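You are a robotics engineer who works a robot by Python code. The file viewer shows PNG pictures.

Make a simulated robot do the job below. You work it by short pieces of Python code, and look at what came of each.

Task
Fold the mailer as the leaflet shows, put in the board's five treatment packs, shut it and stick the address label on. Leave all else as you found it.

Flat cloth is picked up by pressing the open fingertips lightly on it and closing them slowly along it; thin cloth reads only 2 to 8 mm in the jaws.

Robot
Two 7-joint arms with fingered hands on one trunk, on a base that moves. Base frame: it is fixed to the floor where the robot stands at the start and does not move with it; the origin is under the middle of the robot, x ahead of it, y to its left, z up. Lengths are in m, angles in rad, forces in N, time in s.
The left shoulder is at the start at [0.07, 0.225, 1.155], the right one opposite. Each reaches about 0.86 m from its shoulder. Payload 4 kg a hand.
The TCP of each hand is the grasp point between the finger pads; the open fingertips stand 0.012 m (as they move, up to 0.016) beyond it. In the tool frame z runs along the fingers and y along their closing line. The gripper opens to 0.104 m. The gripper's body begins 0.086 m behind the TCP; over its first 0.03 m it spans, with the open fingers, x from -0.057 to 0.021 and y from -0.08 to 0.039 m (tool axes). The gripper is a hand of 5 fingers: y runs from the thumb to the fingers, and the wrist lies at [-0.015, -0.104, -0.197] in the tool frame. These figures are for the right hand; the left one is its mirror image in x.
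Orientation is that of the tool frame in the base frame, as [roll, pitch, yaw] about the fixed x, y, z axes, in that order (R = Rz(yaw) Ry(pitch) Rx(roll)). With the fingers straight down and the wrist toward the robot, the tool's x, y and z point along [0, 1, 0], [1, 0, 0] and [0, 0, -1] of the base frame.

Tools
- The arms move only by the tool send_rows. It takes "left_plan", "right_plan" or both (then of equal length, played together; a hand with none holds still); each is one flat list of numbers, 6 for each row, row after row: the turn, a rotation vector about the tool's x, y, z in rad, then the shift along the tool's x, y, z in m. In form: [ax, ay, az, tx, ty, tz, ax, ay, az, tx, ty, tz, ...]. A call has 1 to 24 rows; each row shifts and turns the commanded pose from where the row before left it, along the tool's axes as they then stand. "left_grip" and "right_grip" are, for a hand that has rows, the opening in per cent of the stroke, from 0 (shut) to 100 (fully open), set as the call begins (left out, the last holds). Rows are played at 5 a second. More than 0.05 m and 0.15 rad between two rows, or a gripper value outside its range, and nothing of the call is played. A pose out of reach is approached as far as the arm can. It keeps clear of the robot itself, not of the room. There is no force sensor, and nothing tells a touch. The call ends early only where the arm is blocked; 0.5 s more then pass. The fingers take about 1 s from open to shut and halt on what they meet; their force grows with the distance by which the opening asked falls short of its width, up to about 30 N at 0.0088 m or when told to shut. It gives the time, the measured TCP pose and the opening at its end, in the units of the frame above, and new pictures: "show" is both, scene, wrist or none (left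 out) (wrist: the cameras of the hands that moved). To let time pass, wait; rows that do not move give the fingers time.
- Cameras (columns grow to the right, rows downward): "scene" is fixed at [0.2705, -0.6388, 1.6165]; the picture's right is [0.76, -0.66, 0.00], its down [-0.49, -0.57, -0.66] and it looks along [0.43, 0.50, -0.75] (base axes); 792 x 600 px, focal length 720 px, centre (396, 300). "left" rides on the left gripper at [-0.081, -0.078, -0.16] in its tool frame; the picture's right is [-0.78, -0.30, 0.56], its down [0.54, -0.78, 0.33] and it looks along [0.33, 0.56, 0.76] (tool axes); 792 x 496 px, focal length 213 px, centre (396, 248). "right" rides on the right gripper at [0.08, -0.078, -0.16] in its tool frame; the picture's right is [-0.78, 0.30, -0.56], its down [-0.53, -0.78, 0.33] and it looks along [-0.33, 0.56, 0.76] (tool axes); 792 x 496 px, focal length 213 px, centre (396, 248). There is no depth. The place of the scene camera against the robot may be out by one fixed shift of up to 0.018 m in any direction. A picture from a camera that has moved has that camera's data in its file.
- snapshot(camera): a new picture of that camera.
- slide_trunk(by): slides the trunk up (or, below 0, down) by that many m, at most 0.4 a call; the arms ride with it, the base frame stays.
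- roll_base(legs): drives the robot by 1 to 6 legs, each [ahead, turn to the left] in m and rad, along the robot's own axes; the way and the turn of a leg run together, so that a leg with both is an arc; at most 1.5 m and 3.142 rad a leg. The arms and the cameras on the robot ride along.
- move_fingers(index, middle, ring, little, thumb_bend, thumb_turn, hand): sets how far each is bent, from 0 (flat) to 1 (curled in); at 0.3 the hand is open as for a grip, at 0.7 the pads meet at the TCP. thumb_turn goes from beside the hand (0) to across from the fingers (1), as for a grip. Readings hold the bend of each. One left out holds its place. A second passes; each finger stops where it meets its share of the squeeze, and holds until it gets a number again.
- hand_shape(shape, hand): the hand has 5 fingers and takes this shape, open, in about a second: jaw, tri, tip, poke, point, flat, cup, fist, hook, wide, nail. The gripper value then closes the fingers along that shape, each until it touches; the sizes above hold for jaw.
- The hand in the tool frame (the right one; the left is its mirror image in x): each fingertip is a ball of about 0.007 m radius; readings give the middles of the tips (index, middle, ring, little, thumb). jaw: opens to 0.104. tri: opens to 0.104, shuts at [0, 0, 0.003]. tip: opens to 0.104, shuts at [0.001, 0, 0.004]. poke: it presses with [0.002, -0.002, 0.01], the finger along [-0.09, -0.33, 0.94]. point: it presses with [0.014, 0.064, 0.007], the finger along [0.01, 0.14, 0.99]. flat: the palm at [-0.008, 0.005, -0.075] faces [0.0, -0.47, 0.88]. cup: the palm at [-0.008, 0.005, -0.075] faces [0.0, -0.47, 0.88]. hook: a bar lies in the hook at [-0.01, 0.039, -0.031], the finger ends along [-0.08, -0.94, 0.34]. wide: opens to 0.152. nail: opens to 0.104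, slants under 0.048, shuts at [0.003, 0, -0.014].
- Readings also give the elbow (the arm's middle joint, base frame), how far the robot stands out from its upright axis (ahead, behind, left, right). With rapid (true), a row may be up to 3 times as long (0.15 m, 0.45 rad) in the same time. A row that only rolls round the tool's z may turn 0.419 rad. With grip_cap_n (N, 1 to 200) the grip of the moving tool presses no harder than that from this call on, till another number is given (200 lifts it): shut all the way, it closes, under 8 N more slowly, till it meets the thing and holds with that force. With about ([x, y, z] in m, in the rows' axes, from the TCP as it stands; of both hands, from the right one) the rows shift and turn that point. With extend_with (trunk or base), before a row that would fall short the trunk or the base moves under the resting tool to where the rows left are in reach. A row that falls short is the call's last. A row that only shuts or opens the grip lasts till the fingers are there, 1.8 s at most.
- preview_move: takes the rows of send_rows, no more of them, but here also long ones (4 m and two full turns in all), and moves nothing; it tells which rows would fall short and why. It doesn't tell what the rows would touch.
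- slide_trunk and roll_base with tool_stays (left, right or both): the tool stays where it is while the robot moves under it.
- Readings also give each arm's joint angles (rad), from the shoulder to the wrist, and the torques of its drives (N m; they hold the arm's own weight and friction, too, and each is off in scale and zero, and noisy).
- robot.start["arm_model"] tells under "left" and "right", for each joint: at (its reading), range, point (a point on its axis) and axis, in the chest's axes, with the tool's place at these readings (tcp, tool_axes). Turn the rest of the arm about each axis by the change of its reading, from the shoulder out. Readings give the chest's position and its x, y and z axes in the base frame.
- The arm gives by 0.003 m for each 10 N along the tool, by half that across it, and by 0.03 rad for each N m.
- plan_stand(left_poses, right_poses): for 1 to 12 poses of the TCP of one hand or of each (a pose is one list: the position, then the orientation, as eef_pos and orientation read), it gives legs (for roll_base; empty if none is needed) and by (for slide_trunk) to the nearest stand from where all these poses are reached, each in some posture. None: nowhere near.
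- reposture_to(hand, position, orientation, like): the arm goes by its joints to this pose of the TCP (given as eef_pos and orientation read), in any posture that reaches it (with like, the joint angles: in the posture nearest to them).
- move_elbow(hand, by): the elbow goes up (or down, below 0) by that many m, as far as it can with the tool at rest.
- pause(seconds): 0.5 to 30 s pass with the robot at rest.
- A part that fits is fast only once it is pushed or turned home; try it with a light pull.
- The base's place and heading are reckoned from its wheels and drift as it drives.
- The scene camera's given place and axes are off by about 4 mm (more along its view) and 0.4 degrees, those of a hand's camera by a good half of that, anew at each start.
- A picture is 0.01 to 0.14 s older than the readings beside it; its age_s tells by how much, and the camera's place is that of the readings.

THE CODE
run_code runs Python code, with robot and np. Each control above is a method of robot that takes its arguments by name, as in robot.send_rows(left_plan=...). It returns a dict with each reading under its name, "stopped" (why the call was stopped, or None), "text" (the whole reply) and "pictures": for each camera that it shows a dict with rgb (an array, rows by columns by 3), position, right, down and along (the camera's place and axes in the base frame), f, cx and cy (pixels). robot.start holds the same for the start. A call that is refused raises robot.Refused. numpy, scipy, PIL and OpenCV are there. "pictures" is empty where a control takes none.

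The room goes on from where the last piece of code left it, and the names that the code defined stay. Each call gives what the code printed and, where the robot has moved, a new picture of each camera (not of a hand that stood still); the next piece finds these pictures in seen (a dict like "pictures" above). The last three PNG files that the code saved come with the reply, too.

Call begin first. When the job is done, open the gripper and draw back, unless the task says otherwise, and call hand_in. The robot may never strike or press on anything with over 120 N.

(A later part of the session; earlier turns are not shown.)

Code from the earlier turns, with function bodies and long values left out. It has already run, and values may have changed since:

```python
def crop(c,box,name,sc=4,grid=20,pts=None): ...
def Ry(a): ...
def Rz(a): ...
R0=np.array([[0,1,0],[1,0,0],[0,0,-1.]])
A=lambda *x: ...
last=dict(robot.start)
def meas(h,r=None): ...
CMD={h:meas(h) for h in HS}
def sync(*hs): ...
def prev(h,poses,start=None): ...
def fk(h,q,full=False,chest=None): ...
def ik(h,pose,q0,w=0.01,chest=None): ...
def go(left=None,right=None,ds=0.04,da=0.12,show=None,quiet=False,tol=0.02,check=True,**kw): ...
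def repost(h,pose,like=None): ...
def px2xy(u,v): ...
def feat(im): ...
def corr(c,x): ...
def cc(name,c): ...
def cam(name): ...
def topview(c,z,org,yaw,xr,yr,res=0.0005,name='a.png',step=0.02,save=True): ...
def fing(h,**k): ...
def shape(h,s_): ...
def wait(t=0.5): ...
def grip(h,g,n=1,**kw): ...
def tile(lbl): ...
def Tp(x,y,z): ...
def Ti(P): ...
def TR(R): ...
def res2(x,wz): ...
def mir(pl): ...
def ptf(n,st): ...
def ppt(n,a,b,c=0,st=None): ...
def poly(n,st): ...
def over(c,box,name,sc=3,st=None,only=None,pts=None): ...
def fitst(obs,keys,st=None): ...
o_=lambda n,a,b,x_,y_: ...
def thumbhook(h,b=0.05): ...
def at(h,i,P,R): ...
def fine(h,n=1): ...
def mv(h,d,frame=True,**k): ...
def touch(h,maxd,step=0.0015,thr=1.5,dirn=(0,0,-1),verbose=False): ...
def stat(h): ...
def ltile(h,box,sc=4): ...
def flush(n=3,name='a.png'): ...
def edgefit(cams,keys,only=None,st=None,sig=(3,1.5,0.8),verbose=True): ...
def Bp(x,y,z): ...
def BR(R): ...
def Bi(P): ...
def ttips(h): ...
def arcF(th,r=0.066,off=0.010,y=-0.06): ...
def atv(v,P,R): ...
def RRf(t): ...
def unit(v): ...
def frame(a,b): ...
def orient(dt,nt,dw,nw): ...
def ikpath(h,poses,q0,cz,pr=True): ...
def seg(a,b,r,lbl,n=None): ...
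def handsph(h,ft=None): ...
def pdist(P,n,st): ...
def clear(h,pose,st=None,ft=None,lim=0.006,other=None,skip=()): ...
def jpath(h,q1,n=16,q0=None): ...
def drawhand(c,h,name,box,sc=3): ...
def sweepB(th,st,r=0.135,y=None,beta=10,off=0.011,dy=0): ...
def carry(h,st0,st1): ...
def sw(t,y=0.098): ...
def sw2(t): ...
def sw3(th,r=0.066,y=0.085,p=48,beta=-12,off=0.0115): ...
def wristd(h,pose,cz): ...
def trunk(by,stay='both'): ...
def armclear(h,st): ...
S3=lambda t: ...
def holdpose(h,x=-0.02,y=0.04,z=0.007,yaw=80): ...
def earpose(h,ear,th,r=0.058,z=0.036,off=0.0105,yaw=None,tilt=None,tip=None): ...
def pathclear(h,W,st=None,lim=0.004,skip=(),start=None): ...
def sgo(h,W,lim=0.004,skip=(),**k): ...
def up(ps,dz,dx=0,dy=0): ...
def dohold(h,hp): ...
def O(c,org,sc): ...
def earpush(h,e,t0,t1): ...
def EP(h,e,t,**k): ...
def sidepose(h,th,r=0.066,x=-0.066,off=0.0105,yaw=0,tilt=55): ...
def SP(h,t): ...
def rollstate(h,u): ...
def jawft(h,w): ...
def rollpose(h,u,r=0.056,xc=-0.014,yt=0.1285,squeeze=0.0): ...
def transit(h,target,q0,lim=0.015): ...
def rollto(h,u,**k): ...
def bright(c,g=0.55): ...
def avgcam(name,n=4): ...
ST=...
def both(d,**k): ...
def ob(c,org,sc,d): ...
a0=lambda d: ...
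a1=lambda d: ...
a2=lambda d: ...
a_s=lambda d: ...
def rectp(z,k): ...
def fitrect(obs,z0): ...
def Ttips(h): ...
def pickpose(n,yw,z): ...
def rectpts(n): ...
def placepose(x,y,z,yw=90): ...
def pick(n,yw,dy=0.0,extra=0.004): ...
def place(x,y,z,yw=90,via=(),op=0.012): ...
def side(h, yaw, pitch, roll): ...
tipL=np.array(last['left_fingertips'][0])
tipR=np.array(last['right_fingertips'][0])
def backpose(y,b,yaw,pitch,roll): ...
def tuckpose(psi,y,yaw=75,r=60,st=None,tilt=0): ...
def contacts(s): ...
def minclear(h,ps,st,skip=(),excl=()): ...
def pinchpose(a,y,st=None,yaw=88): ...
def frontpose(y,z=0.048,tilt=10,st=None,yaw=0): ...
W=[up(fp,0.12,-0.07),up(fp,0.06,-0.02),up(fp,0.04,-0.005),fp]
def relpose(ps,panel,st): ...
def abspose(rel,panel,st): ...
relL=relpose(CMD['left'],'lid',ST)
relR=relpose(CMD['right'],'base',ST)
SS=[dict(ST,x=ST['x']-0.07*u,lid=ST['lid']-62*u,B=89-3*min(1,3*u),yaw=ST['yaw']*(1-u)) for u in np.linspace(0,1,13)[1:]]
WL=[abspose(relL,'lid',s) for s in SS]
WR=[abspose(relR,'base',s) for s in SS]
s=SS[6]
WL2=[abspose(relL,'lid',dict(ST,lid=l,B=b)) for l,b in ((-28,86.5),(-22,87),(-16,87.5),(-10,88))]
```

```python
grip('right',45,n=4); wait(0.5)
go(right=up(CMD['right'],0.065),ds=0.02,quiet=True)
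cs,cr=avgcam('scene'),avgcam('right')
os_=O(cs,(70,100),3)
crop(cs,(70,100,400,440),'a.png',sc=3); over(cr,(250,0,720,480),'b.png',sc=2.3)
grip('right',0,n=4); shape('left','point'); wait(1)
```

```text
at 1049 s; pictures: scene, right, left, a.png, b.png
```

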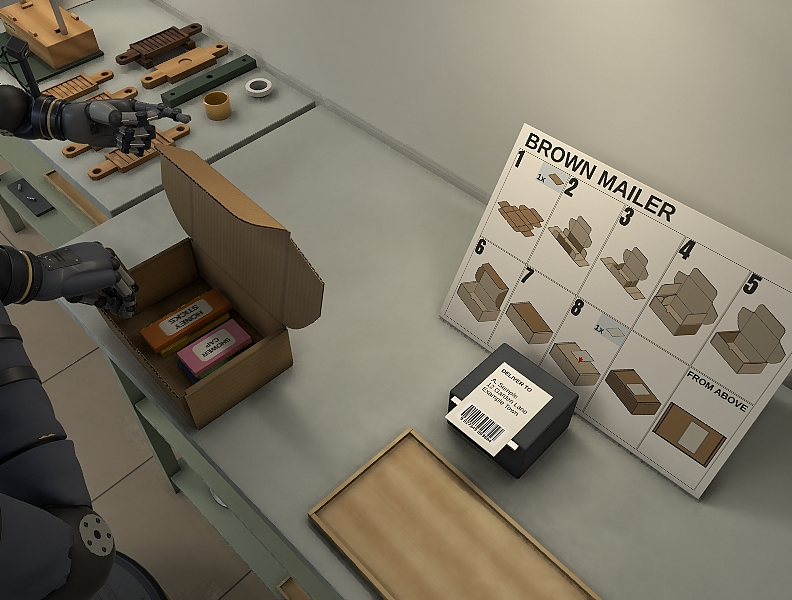

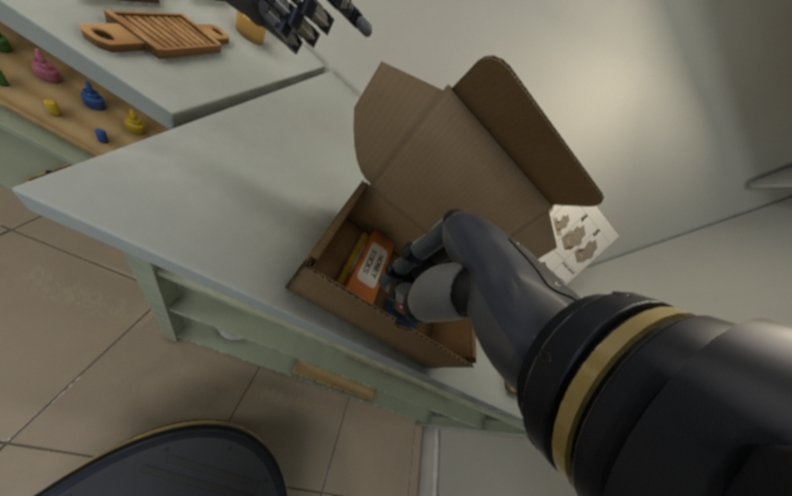

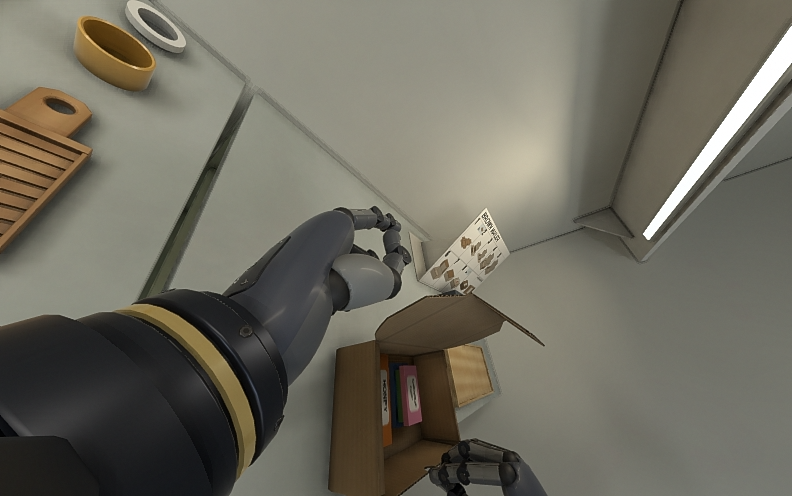

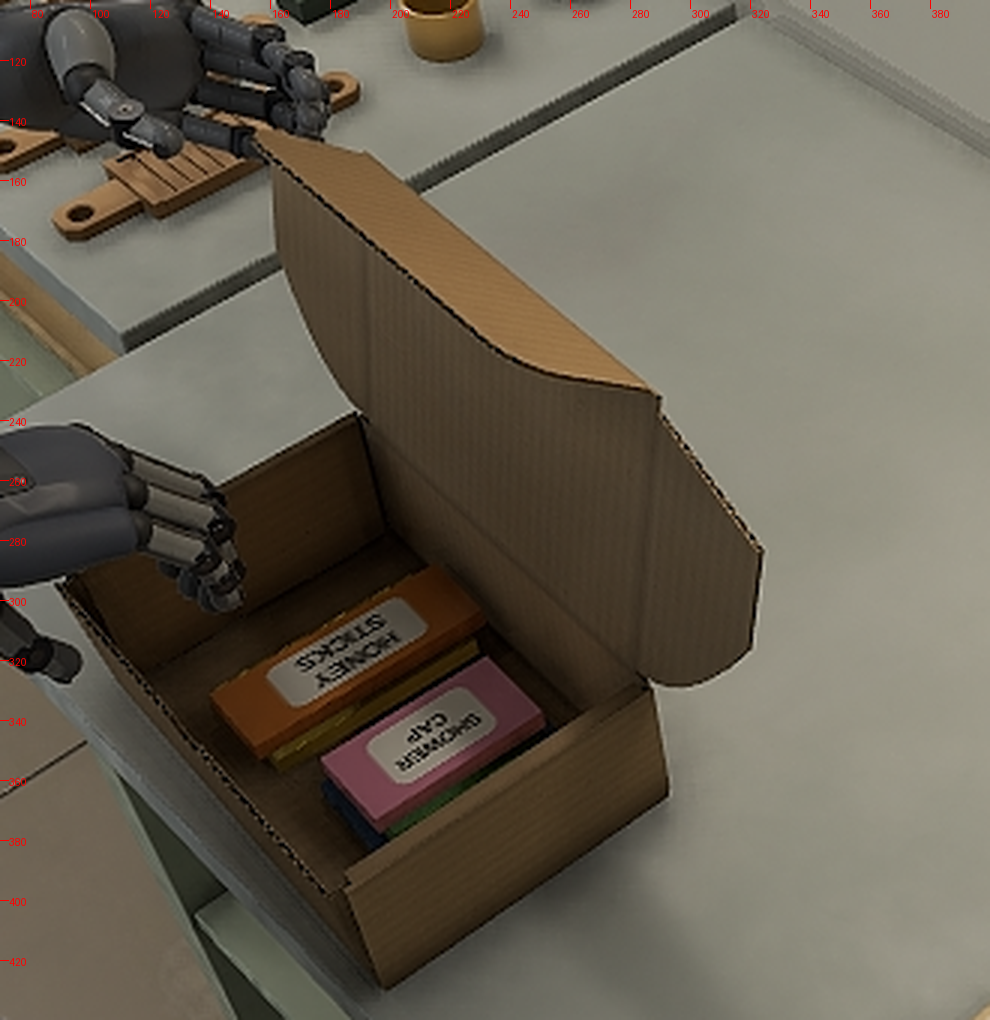

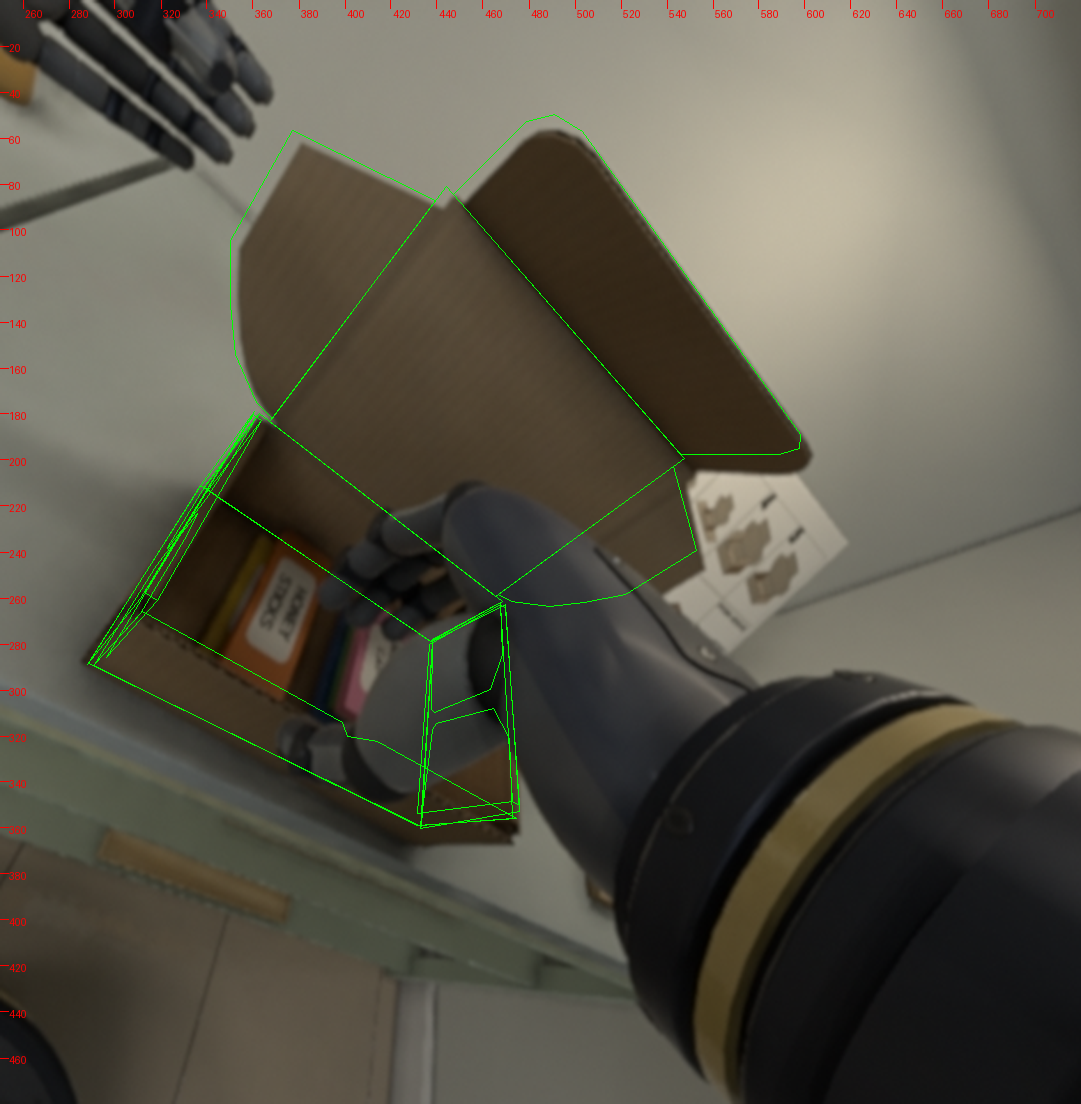

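```python
orr=O(cr,(250,0),2.3)
obs=[os_('lid',304,-107,659,394),os_('lid',304,107,364,152),os_('dR',274,-176,761,548),os_('dR',220,-176,752,648),os_('SR',77.5,-196,651,686),os_('SR',77.5,-119,668,793),os_('SR',-77.5,-119,387,987),os_('F',-154.5,-115,333,895),os_('SL',77.5,196,356,412),os_('tuck',371,97,252,135),
orr('dL',274,176,301,143),orr('dL',220,176,239,248),orr('lid',304,107,453,196),orr('F',-76.5,116,84,661),orr('F',-154.5,-115,514,842),orr('tuck',371,97,545,129),orr('tuck',371,-97,809,464)]
ST.update(fitst(obs,['x','y','yaw','F','lid','tuck','dL','dR']))
over(cs,(70,100,400,440),'a.png',sc=3)
def presspose(h,x,y,z,yaw=0,tilt=0):
    ft=np.array(last[h+'_fingertips']); v=ft[[0,1,4]].mean(0); v[2]=ft[:,2].max()
    return atv(v,Bp(x,y,z),BR(Rz(yaw)@Ry(-tilt)@R0))
hp=presspose('right',0.008,-0.040,0.047,yaw=15)
print(clear('right',hp,lim=0.015),clear('right',hp,dict(ST,lid=12),lim=0.015))
def dustpose(h,psi,lean0=None,a=210,w=50,off=9,tilt=30,yaw=95,lid=None,flex=18):
    sg=1 if h=='left' else -1; n='d'+h[0].upper()
    l=(ST['lid']+flex*min(1,max(0,psi-ST[n])/30)*np.cos(np.radians(psi))) if lid is None else lid
    s=dict(ST,lid=l,**{n:psi})
    return atv(tipL if sg>0 else tipR,ppt(n,a,sg*(107+w),-off,st=s),BR(Rz(-sg*yaw)@Ry(-tilt)@R0)),s
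for p in (0,30,60,80,100):
    ps,s=dustpose('left',p); print(p,round(s['lid']),(Bi(ps[0]+ps[1]@tipL)*1000).round(),clear('left',ps,s,lim=0.008,other=(hp,)),round(wristd('left',ps,1.27),3))
d0=dustpose('left',-12)[0]
WL=[up(d0,0.04,0.0,0.06),d0]
print(pathclear('left',WL),prev('left',WL+[dustpose('left',p)[0] for p in (30,60,100)])[:200])
```

```text
{'x': -0.0654, 'y': -0.0283, 'yaw': -2.4, 'F': 84.5, 'lid': -10.5, 'tuck': 64.4, 'dL': 3.0, 'dR': 1.1} res [ 0.9 -0.5  0.1 -0.9  0.6 -0.7 -0.8  0.2 -0.2 -0.   0.1 -0.9 -1.2  0.7 -1.9 -0.1 -0.5 -0.2 -1.4 -1.   0.9 -1.8  0.3 -0.8  0.4 -0.2  1.3  0.7 -0.1 -1.5  3.5
  0.6 -2.1  1.5]
{} {'palm/lid': 14}
0 -10 [100. 157. 130.] {'index/dL': -4, 'index_tip/dL': -1} 0.628
30 4 [ 60. 155. 133.] {'index/dL': 3, 'index_tip/dL': 0} 0.592
60 -1 [ 44. 140. 136.] {'index/dL': 4, 'index_tip/dL': 0} 0.572
80 -7 [ 41. 125. 140.] {'index/dL': 5, 'index_tip/dL': 1} 0.564
100 -14 [ 45. 107. 145.] {'index/dL': 5, 'index_tip/dL': 1} 0.562
{} every row is in reach
left fingertips at the last pose, as now bent (base frame): [[0.519, 0.122, 0.943], [0.547, 0.209, 0.958], [0.562, 0.213, 0.962], [0.575, 0.215, 0.965], [0.517, 0.162, 0.951]]
at 1049 s; pictures: scene, a.png
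```

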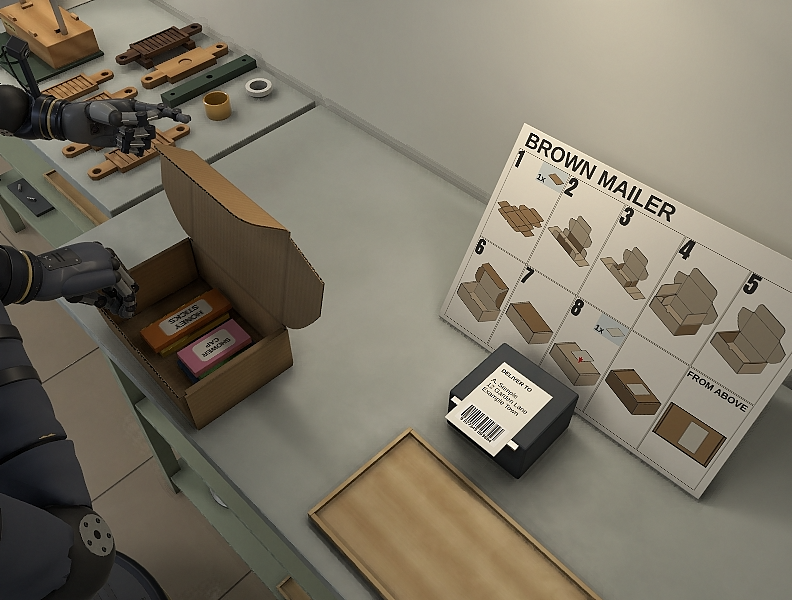

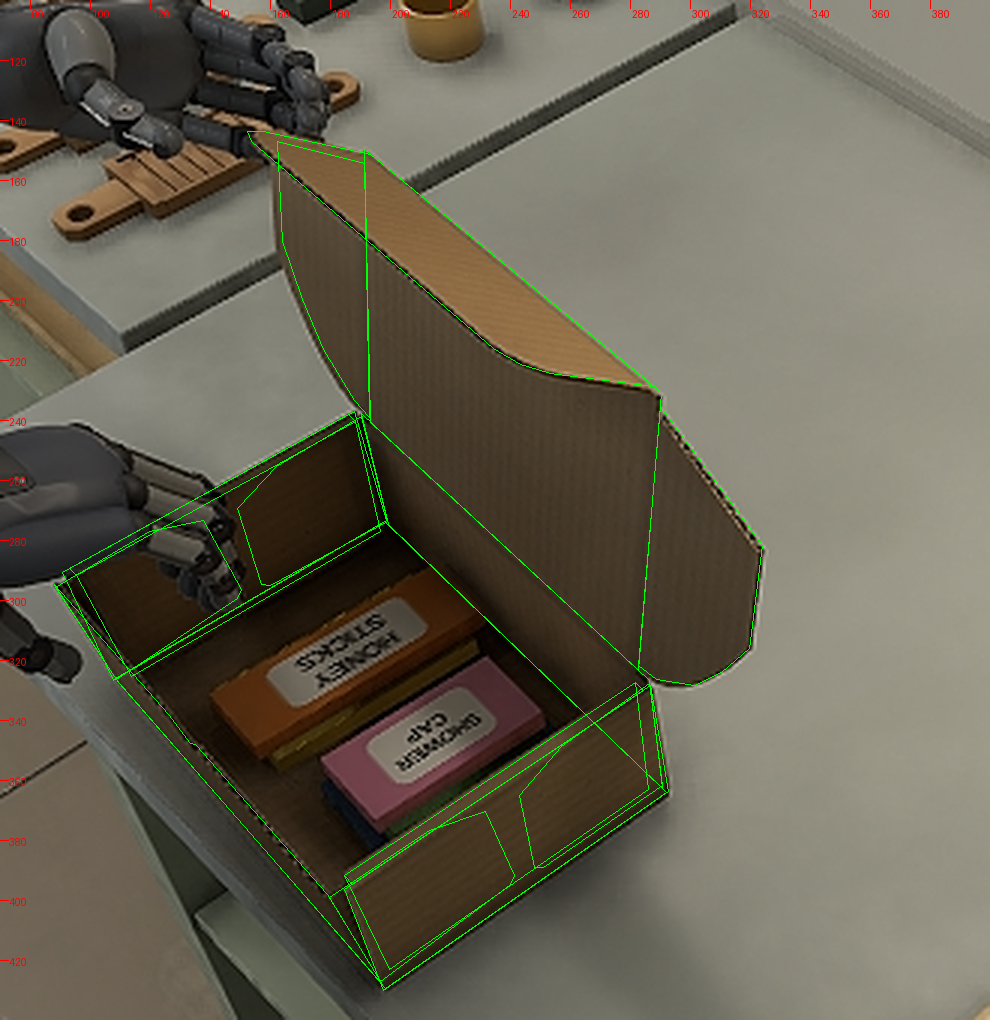

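```python
sgo('right',[up(hp,0.07,-0.02),up(hp,0.012)],ds=0.025); fine('right'); stat('right')
touch('right',0.02,step=0.002,thr=2.0); mv('right',(0,0,-0.003),quiet=True); wait(0.5); stat('right')
sgo('left',WL[:1]); fine('left'); sgo('left',WL[1:],lim=0.0,ds=0.015); stat('left')
go(left=[dustpose('left',p)[0] for p in range(0,71,7)],ds=0.006,quiet=True); wait(0.5); stat('left'); stat('right')
s=dustpose('left',65)[1]
over(cam('left'),(240,130,600,496),'c.png',sc=2.5,st=s); over(cam('scene'),(70,100,400,440),'a.png',sc=3,st=s)
```

```text
right tips [[8.4, -31.3, 60.3], [7.7, -39.8, 64.1]] err [-0.4 -0.7  1.3] [-0.2  0.1  0.3] tq [11.77, -0.45, 3.4, 4.12, -0.5, 0.34, -0.1]
right touch after 20.0 e 2.6 df 1.1 tips [[8.0, -31.6, 43.5], [9.9, -50.8, 45.1], [16.9, -64.2, 46.4], [24.5, -78.4, 58.5], [8.4, -40.1, 46.6]]
right tips [[8.0, -31.7, 42.9], [8.4, -40.2, 46.0]] err [ 0.3 -1.2  6.2] [ 0.1 -0.4  0.1] tq [7.26, 0.3, 0.08, 1.25, 0.33, -0.37, -0.17]
left tips [[108.4, 154.1, 128.0], [108.5, 194.6, 137.0]] err [-1.4 -1.   0.8] [ 0.3 -0.3  0. ] tq [19.33, 3.2, 1.88, -0.88, 0.69, 0.57, -0.08]
left tips [[42.5, 132.7, 139.3], [41.8, 173.4, 147.3]] err [ 0.1 -0.8  1.1] [ 0.2 -0.2  0.1] tq [15.71, 1.38, 5.81, 1.43, 0.91, 1.11, 0.03]
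right tips [[6.8, -31.5, 41.4], [7.5, -39.7, 45.1]] err [-0.5 -0.6  5.3] [ 0.2 -0.3  0.3] tq [7.87, 0.75, 0.34, 1.09, 0.12, -0.42, -0.18]
at 1070 s; pictures: scene, right, left, c.png, a.png
```

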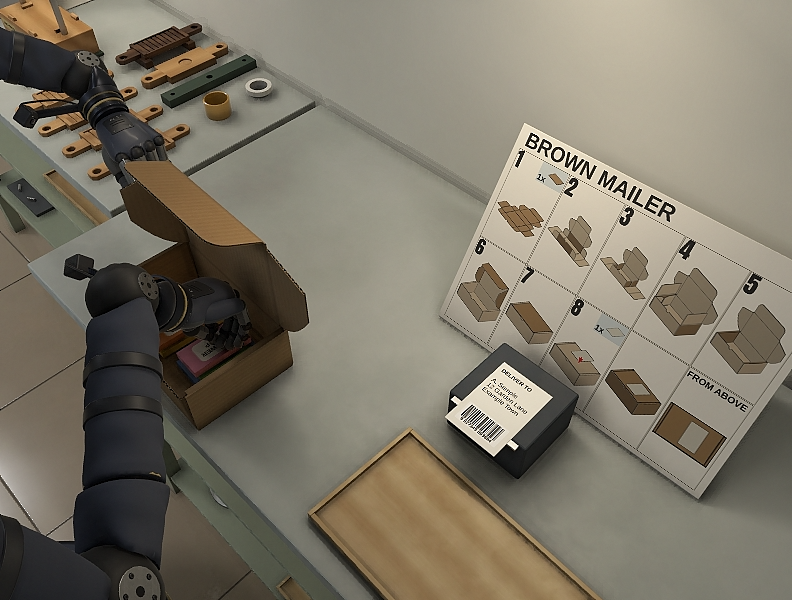

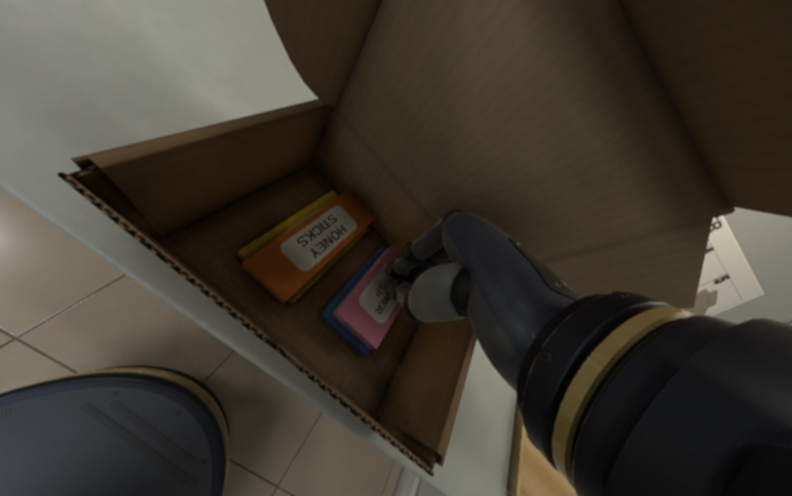

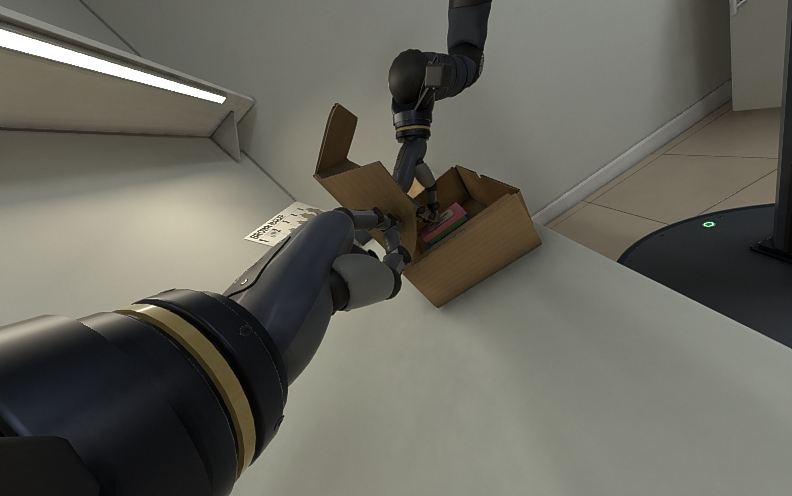

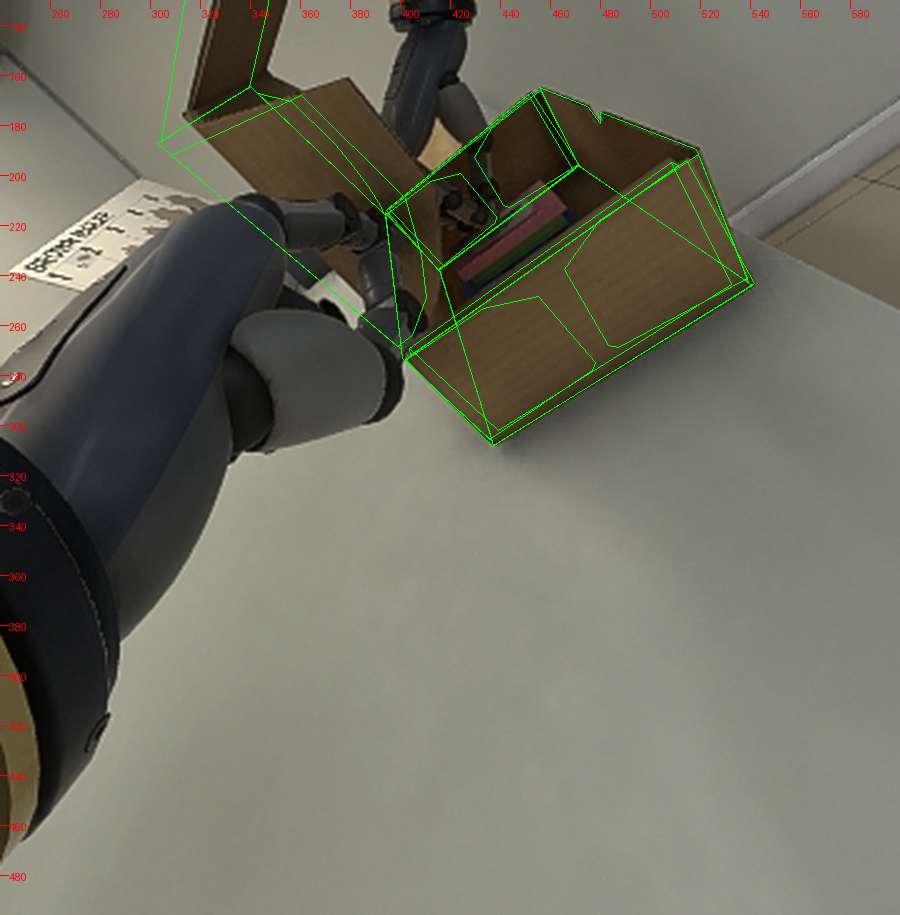

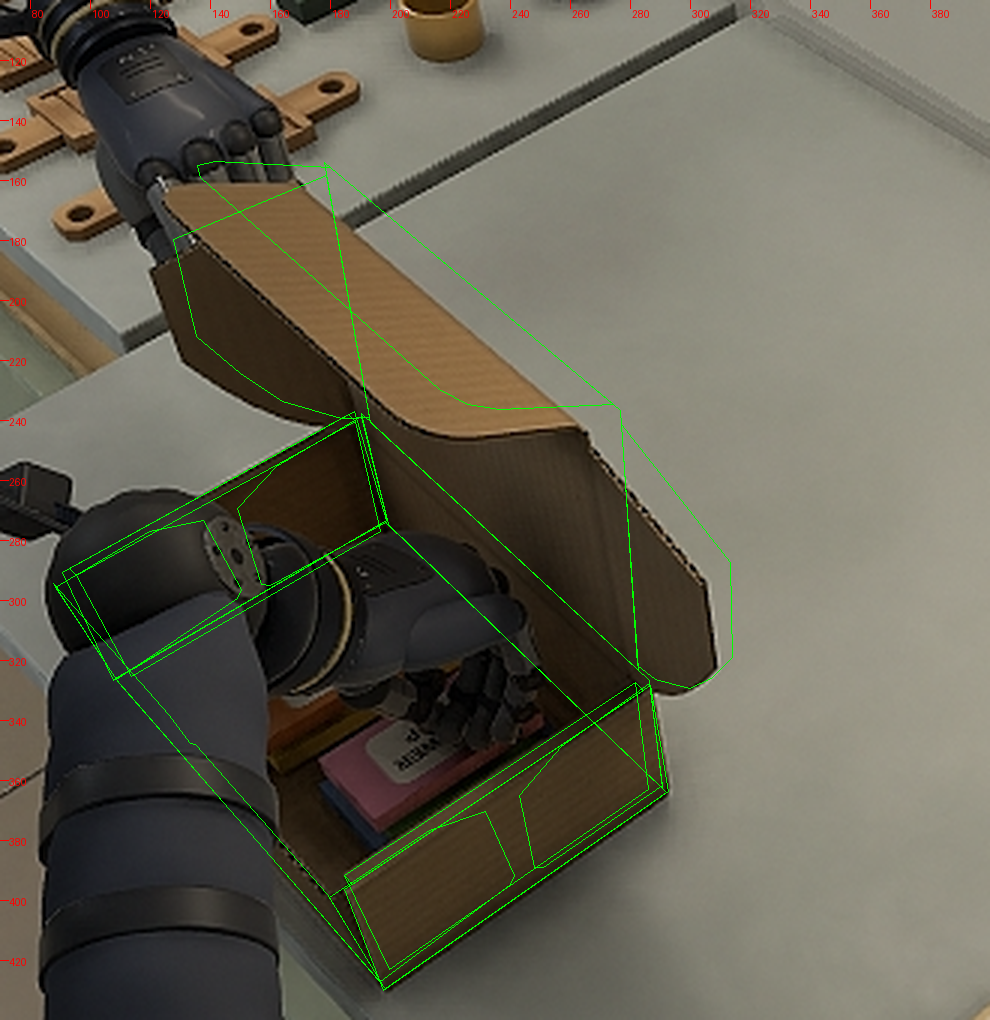

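```python
cl,cs=avgcam('left'),avgcam('scene'); ol=O(cl,(240,130),2.5); os_=O(cs,(70,100),3)
s=fitst([ol('dL',274,176,348,77),ol('lid',304,107,185,112),os_('lid',304,-107,585,427),os_('dL',274,176,150,272),os_('dL',220,176,183,363)],['lid','dL'],dict(ST,B=90,dL=60,lid=5))
def tipon(h,panel,s):
    p,R=meas(h); P=p+R@np.array(last[h+'_fingertips'][0]); Rr,t=ptf(panel,s); return ((P-t)@Rr*1000).round(1)
print(tipon('left','dL',s))
go(left=[dustpose('left',p,lid=l,w=48)[0] for p,l in ((75,2),(82,0),(89,-2),(96,-4),(101,-5))],ds=0.005,quiet=True); wait(0.5); stat('left'); stat('right')
s=dict(ST,lid=-3,dL=96)
over(cam('left'),(240,130,600,496),'c.png',sc=2.5,st=s); over(cam('scene'),(70,100,400,440),'a.png',sc=3,st=s); over(cam('right'),(150,0,500,300),'b.png',sc=2.5,st=s)
```

```text
{'lid': 0.8, 'dL': 69.1} res [-0.1 -0.5 -0.5  1.2 -0.3  1.4 -0.8 -0.  -0.  -0.1]
[216.3 147.2 -12.2]
left tips [[36.9, 106.0, 138.9], [36.8, 147.7, 147.7]] err [-0.6 -0.8  0.4] [-0.  -0.3 -0. ] tq [17.34, 1.2, 5.2, 0.88, 0.88, 0.7, 0.03]
right tips [[6.7, -31.5, 41.4], [7.4, -39.7, 45.1]] err [-0.6 -0.6  5.3] [ 0.2 -0.3  0.3] tq [7.73, 0.71, 0.53, 1.15, 0.15, -0.43, -0.2]
at 1073 s; pictures: scene, left, c.png, a.png, b.png
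```

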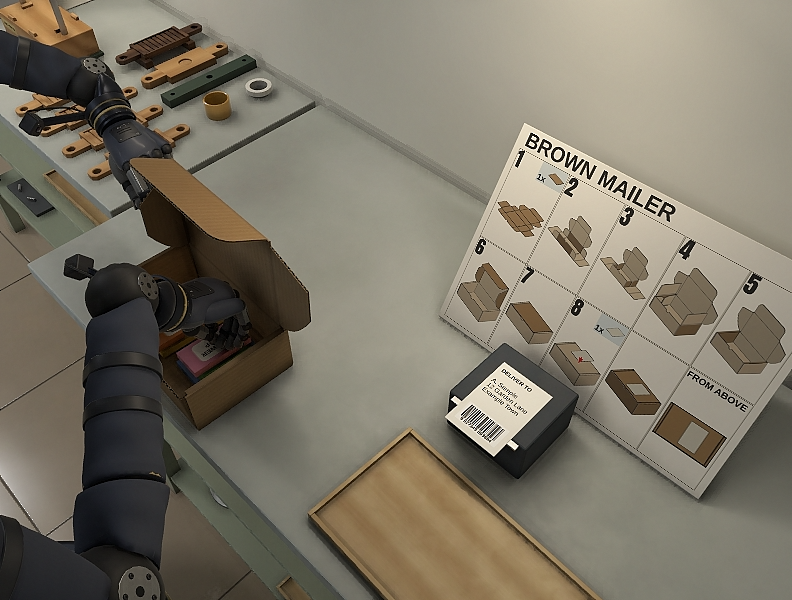

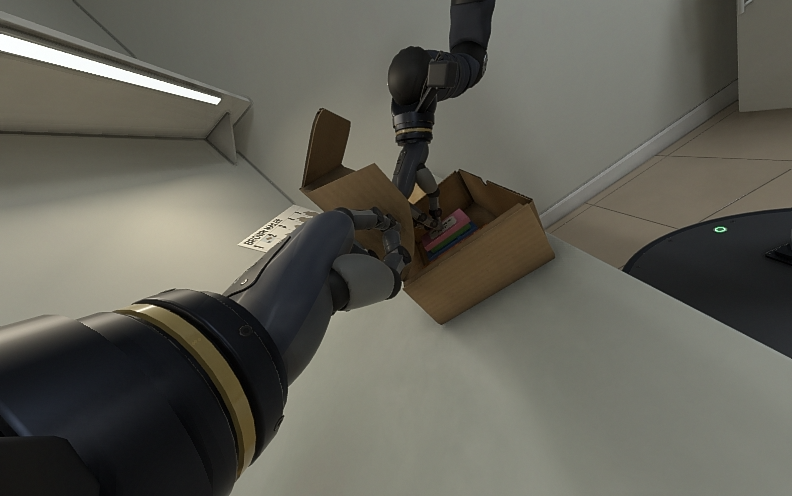

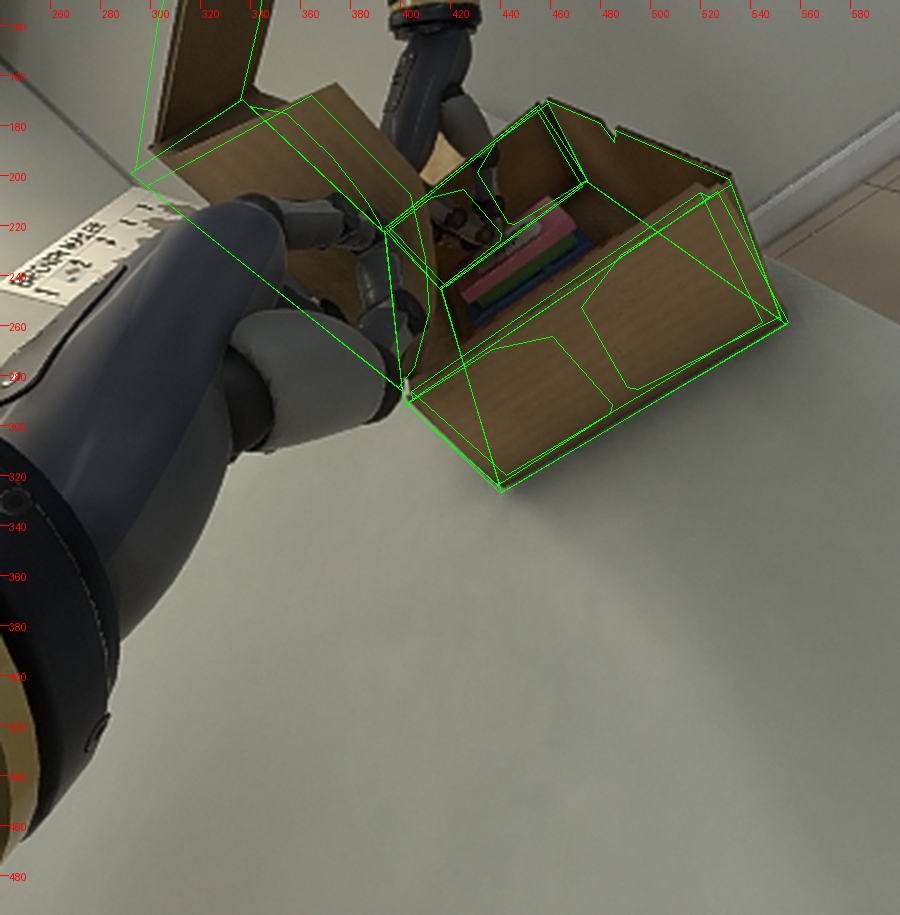

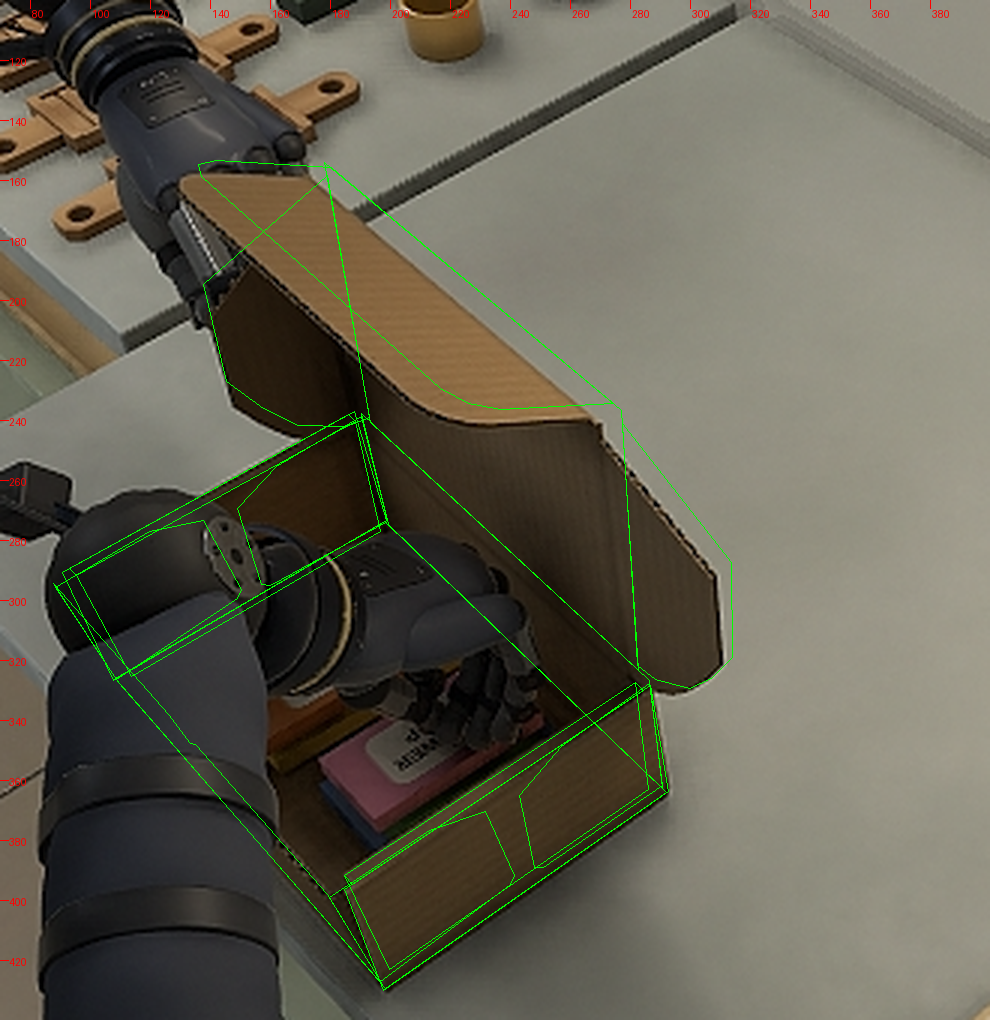

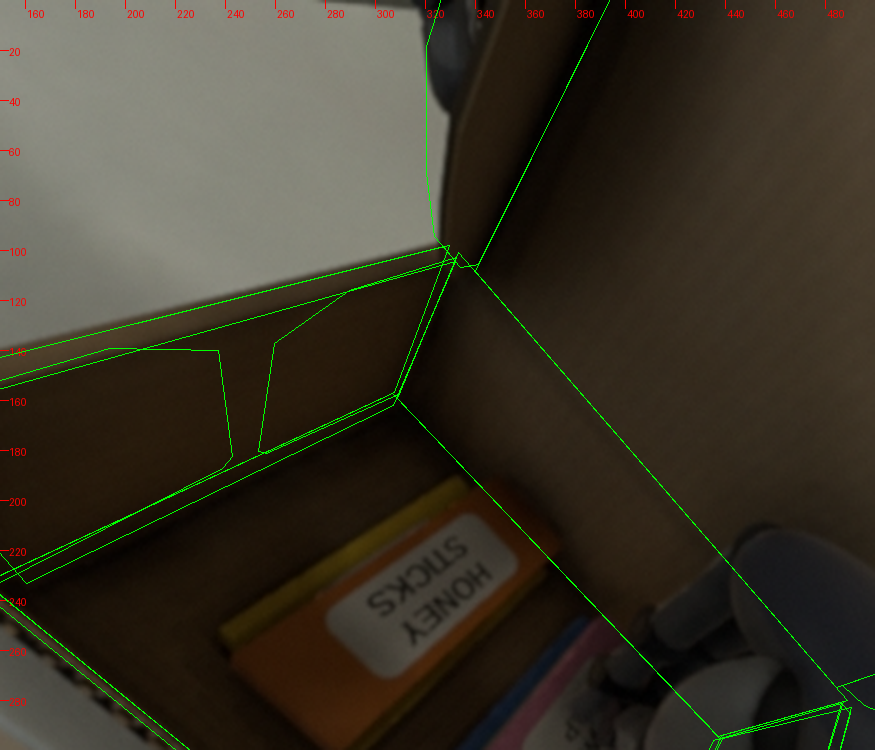

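```python
go(left=[dustpose('left',p,lid=l,w=48)[0] for p,l in ((90,-4),(78,-7),(66,-9),(55,-10))],ds=0.01,quiet=True)
go(left=up(CMD['left'],0.03,-0.02,0.05),quiet=True)
go(right=[up(CMD['right'],0.02),up(CMD['right'],0.09,-0.03),up(CMD['right'],0.11,-0.10,-0.08)],ds=0.02,quiet=True); wait(1)
ST.update(lid=-8,dL=68)
cl,cs,cr=avgcam('left'),avgcam('scene'),avgcam('right')
over(cl,(240,100,600,400),'c.png',sc=2.5); over(cs,(70,100,400,440),'a.png',sc=3); over(cr,(200,0,640,400),'b.png',sc=2.3)
```

```text
at 1079 s; pictures: scene, right, left, c.png, a.png, b.png
```

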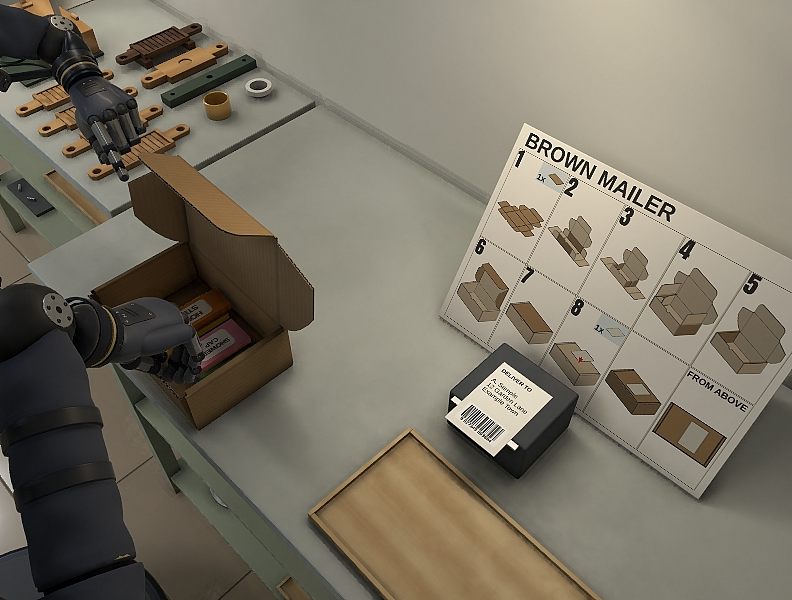

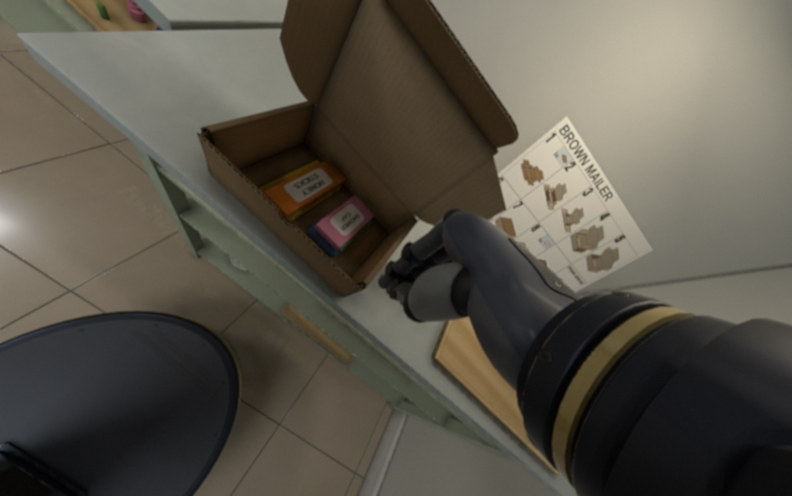

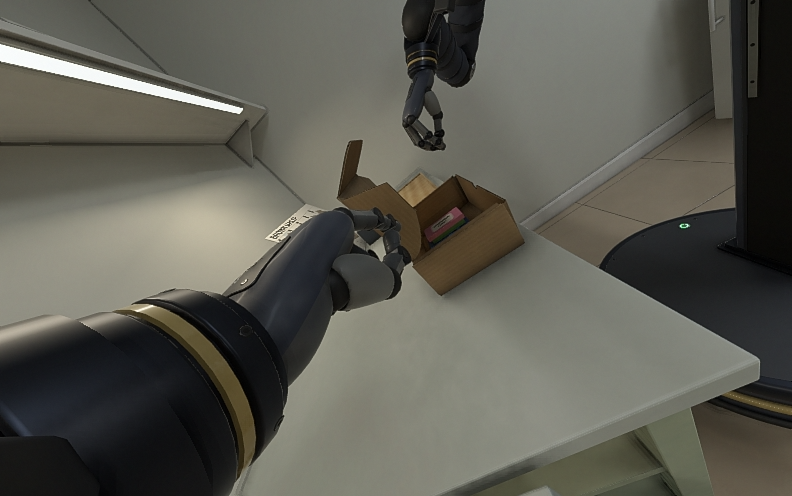

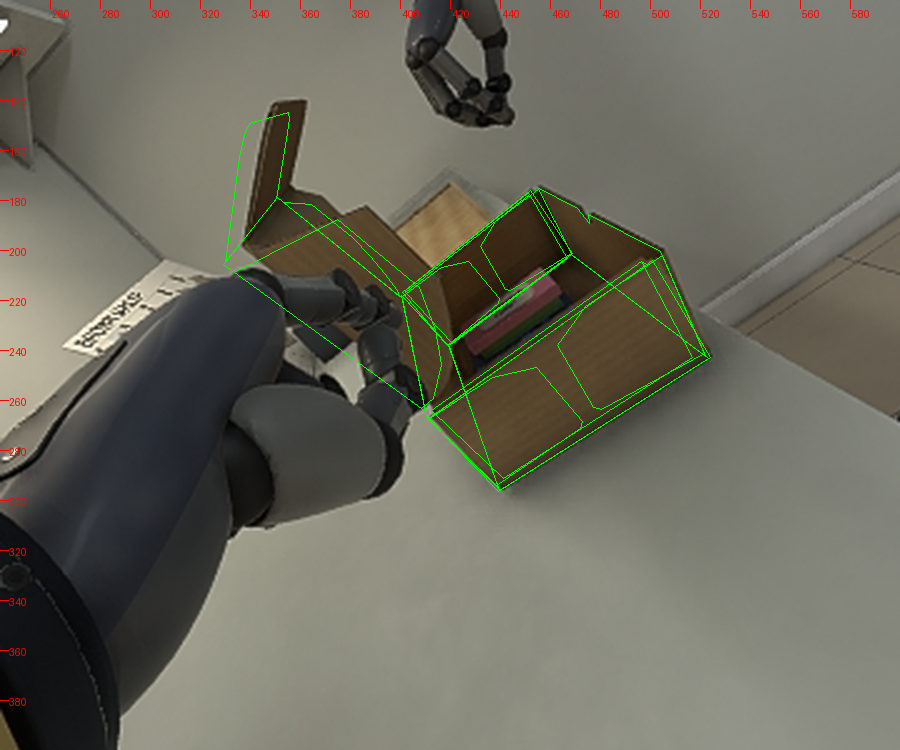

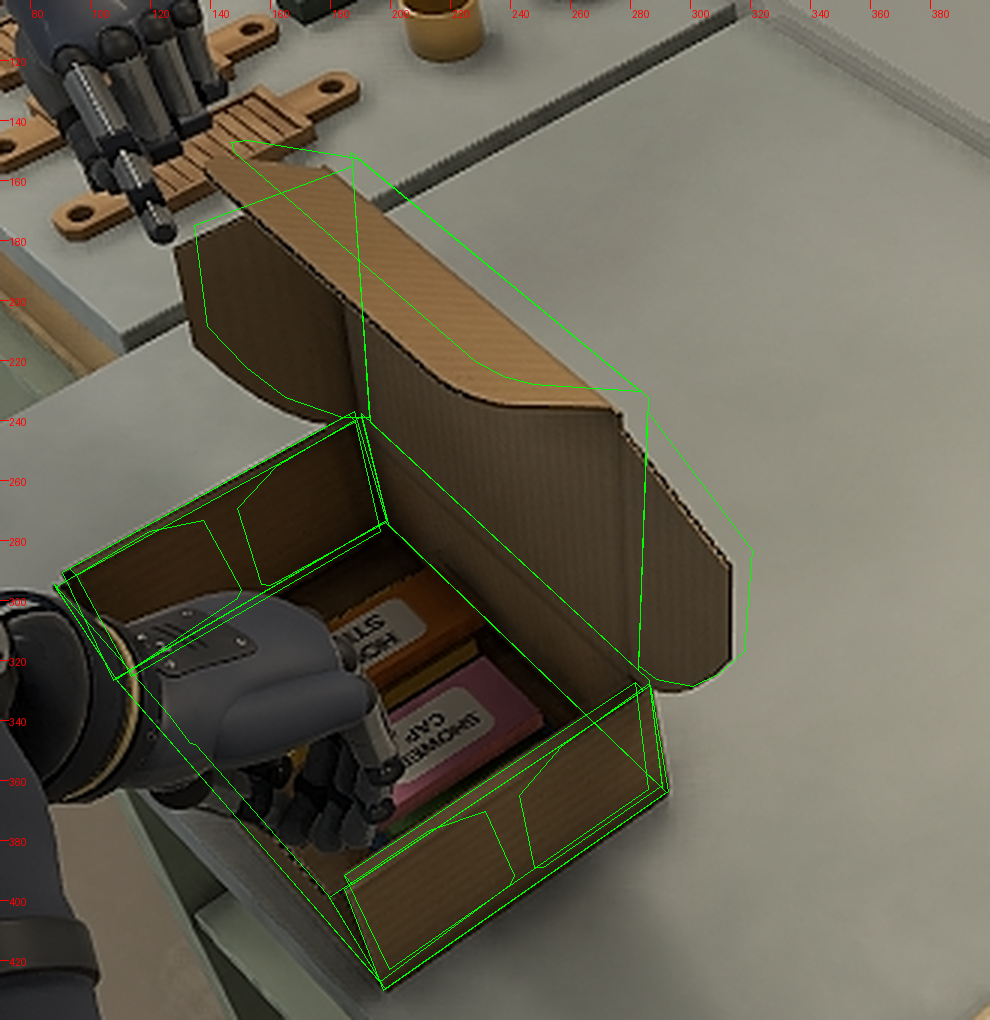

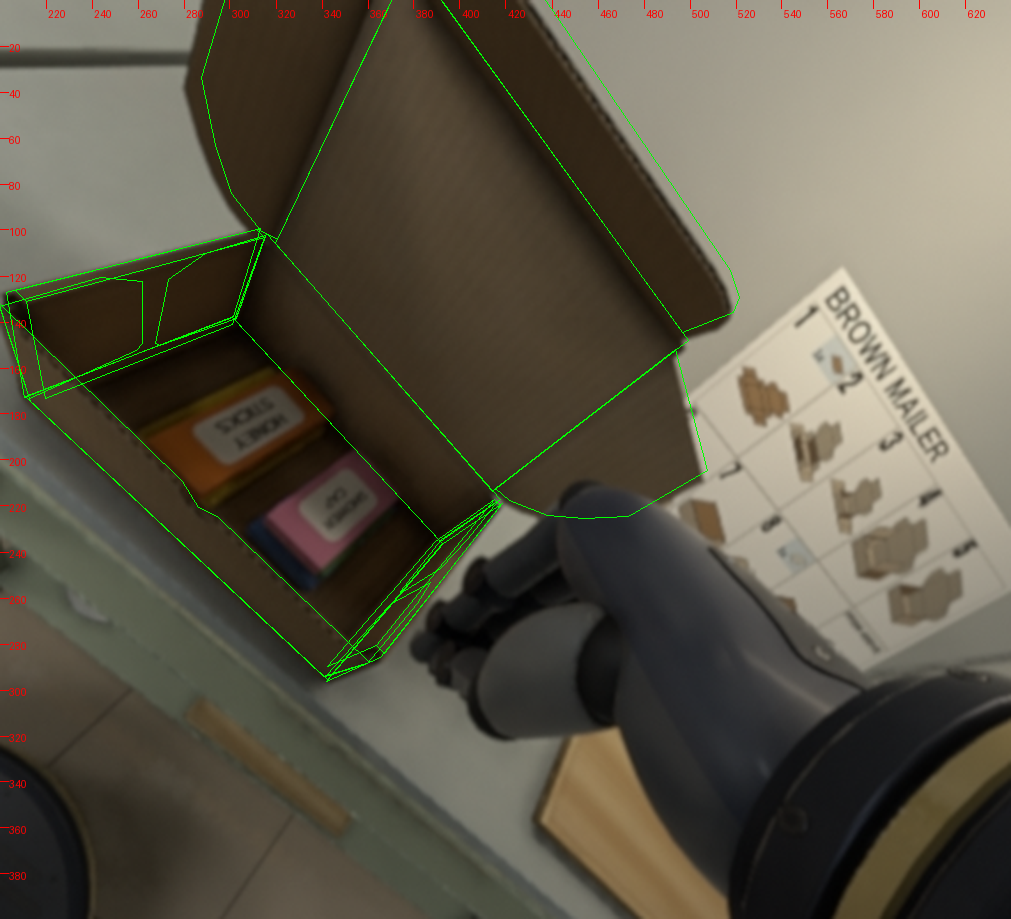

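```python
ol=O(cl,(240,100),2.5); os_=O(cs,(70,100),3)
ST.update(fitst([ol('dL',274,176,365,207),ol('lid',304,107,242,243),os_('lid',304,-107,620,411),os_('dL',274,176,175,250),os_('dL',220,176,194,345),os_('dR',274,-176,730,565),os_('dR',220,-176,731,660),os_('lid',304,107,327,166),os_('tuck',371,97,206,160)],['lid','dL','dR','tuck'],dict(ST,B=89)))
shape('right','point')
go(left=up(CMD['left'],0.02,-0.10,0.0),quiet=True)
shape('left','jaw'); grip('left',0,n=5); wait(1)
hp=presspose('left',0.005,0.034,0.031,yaw=-15)
WL=[up(hp,0.12,-0.10,0.04),up(hp,0.08,-0.02),up(hp,0.012)]
print(pathclear('left',WL,lim=0.008),clear('left',hp,dict(ST,lid=14),lim=0.012))
d0=dustpose('right',-14)[0]
WR=[up(d0,0.06,-0.10,-0.08),up(d0,0.04,0.0,-0.06),d0]
print(pathclear('right',WR),prev('right',WR+[dustpose('right',p)[0] for p in (30,60,100)])[:200])
print([(Ti(w[0]+w[1]@A(-0.015,-0.104,-0.197))*1000).round() for w in WR])
```

```text
{'lid': -4.3, 'dL': 70.9, 'dR': 1.2, 'tuck': 61.7} res [-0.9 -0.2 -1.3  1.4  0.   0.1 -0.4 -0.3  0.9  0.4 -0.3 -0.5 -0.1 -0.2 -1.1 -1.1 -2.3 -0.7]
{'cam/other cam': 16} {}
{} right hand would fall short: row 2, 3 (row 2: the arm is stretched; short by 0.016 m and 0.0 rad; another posture of the arm reaches the last pose; with extend_with the robot looks for a place from wh
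[array([ -32., -504.,  279.]), array([  69., -488.,  259.]), array([  72., -428.,  219.])]
at 1089 s; pictures: scene, right, left
```

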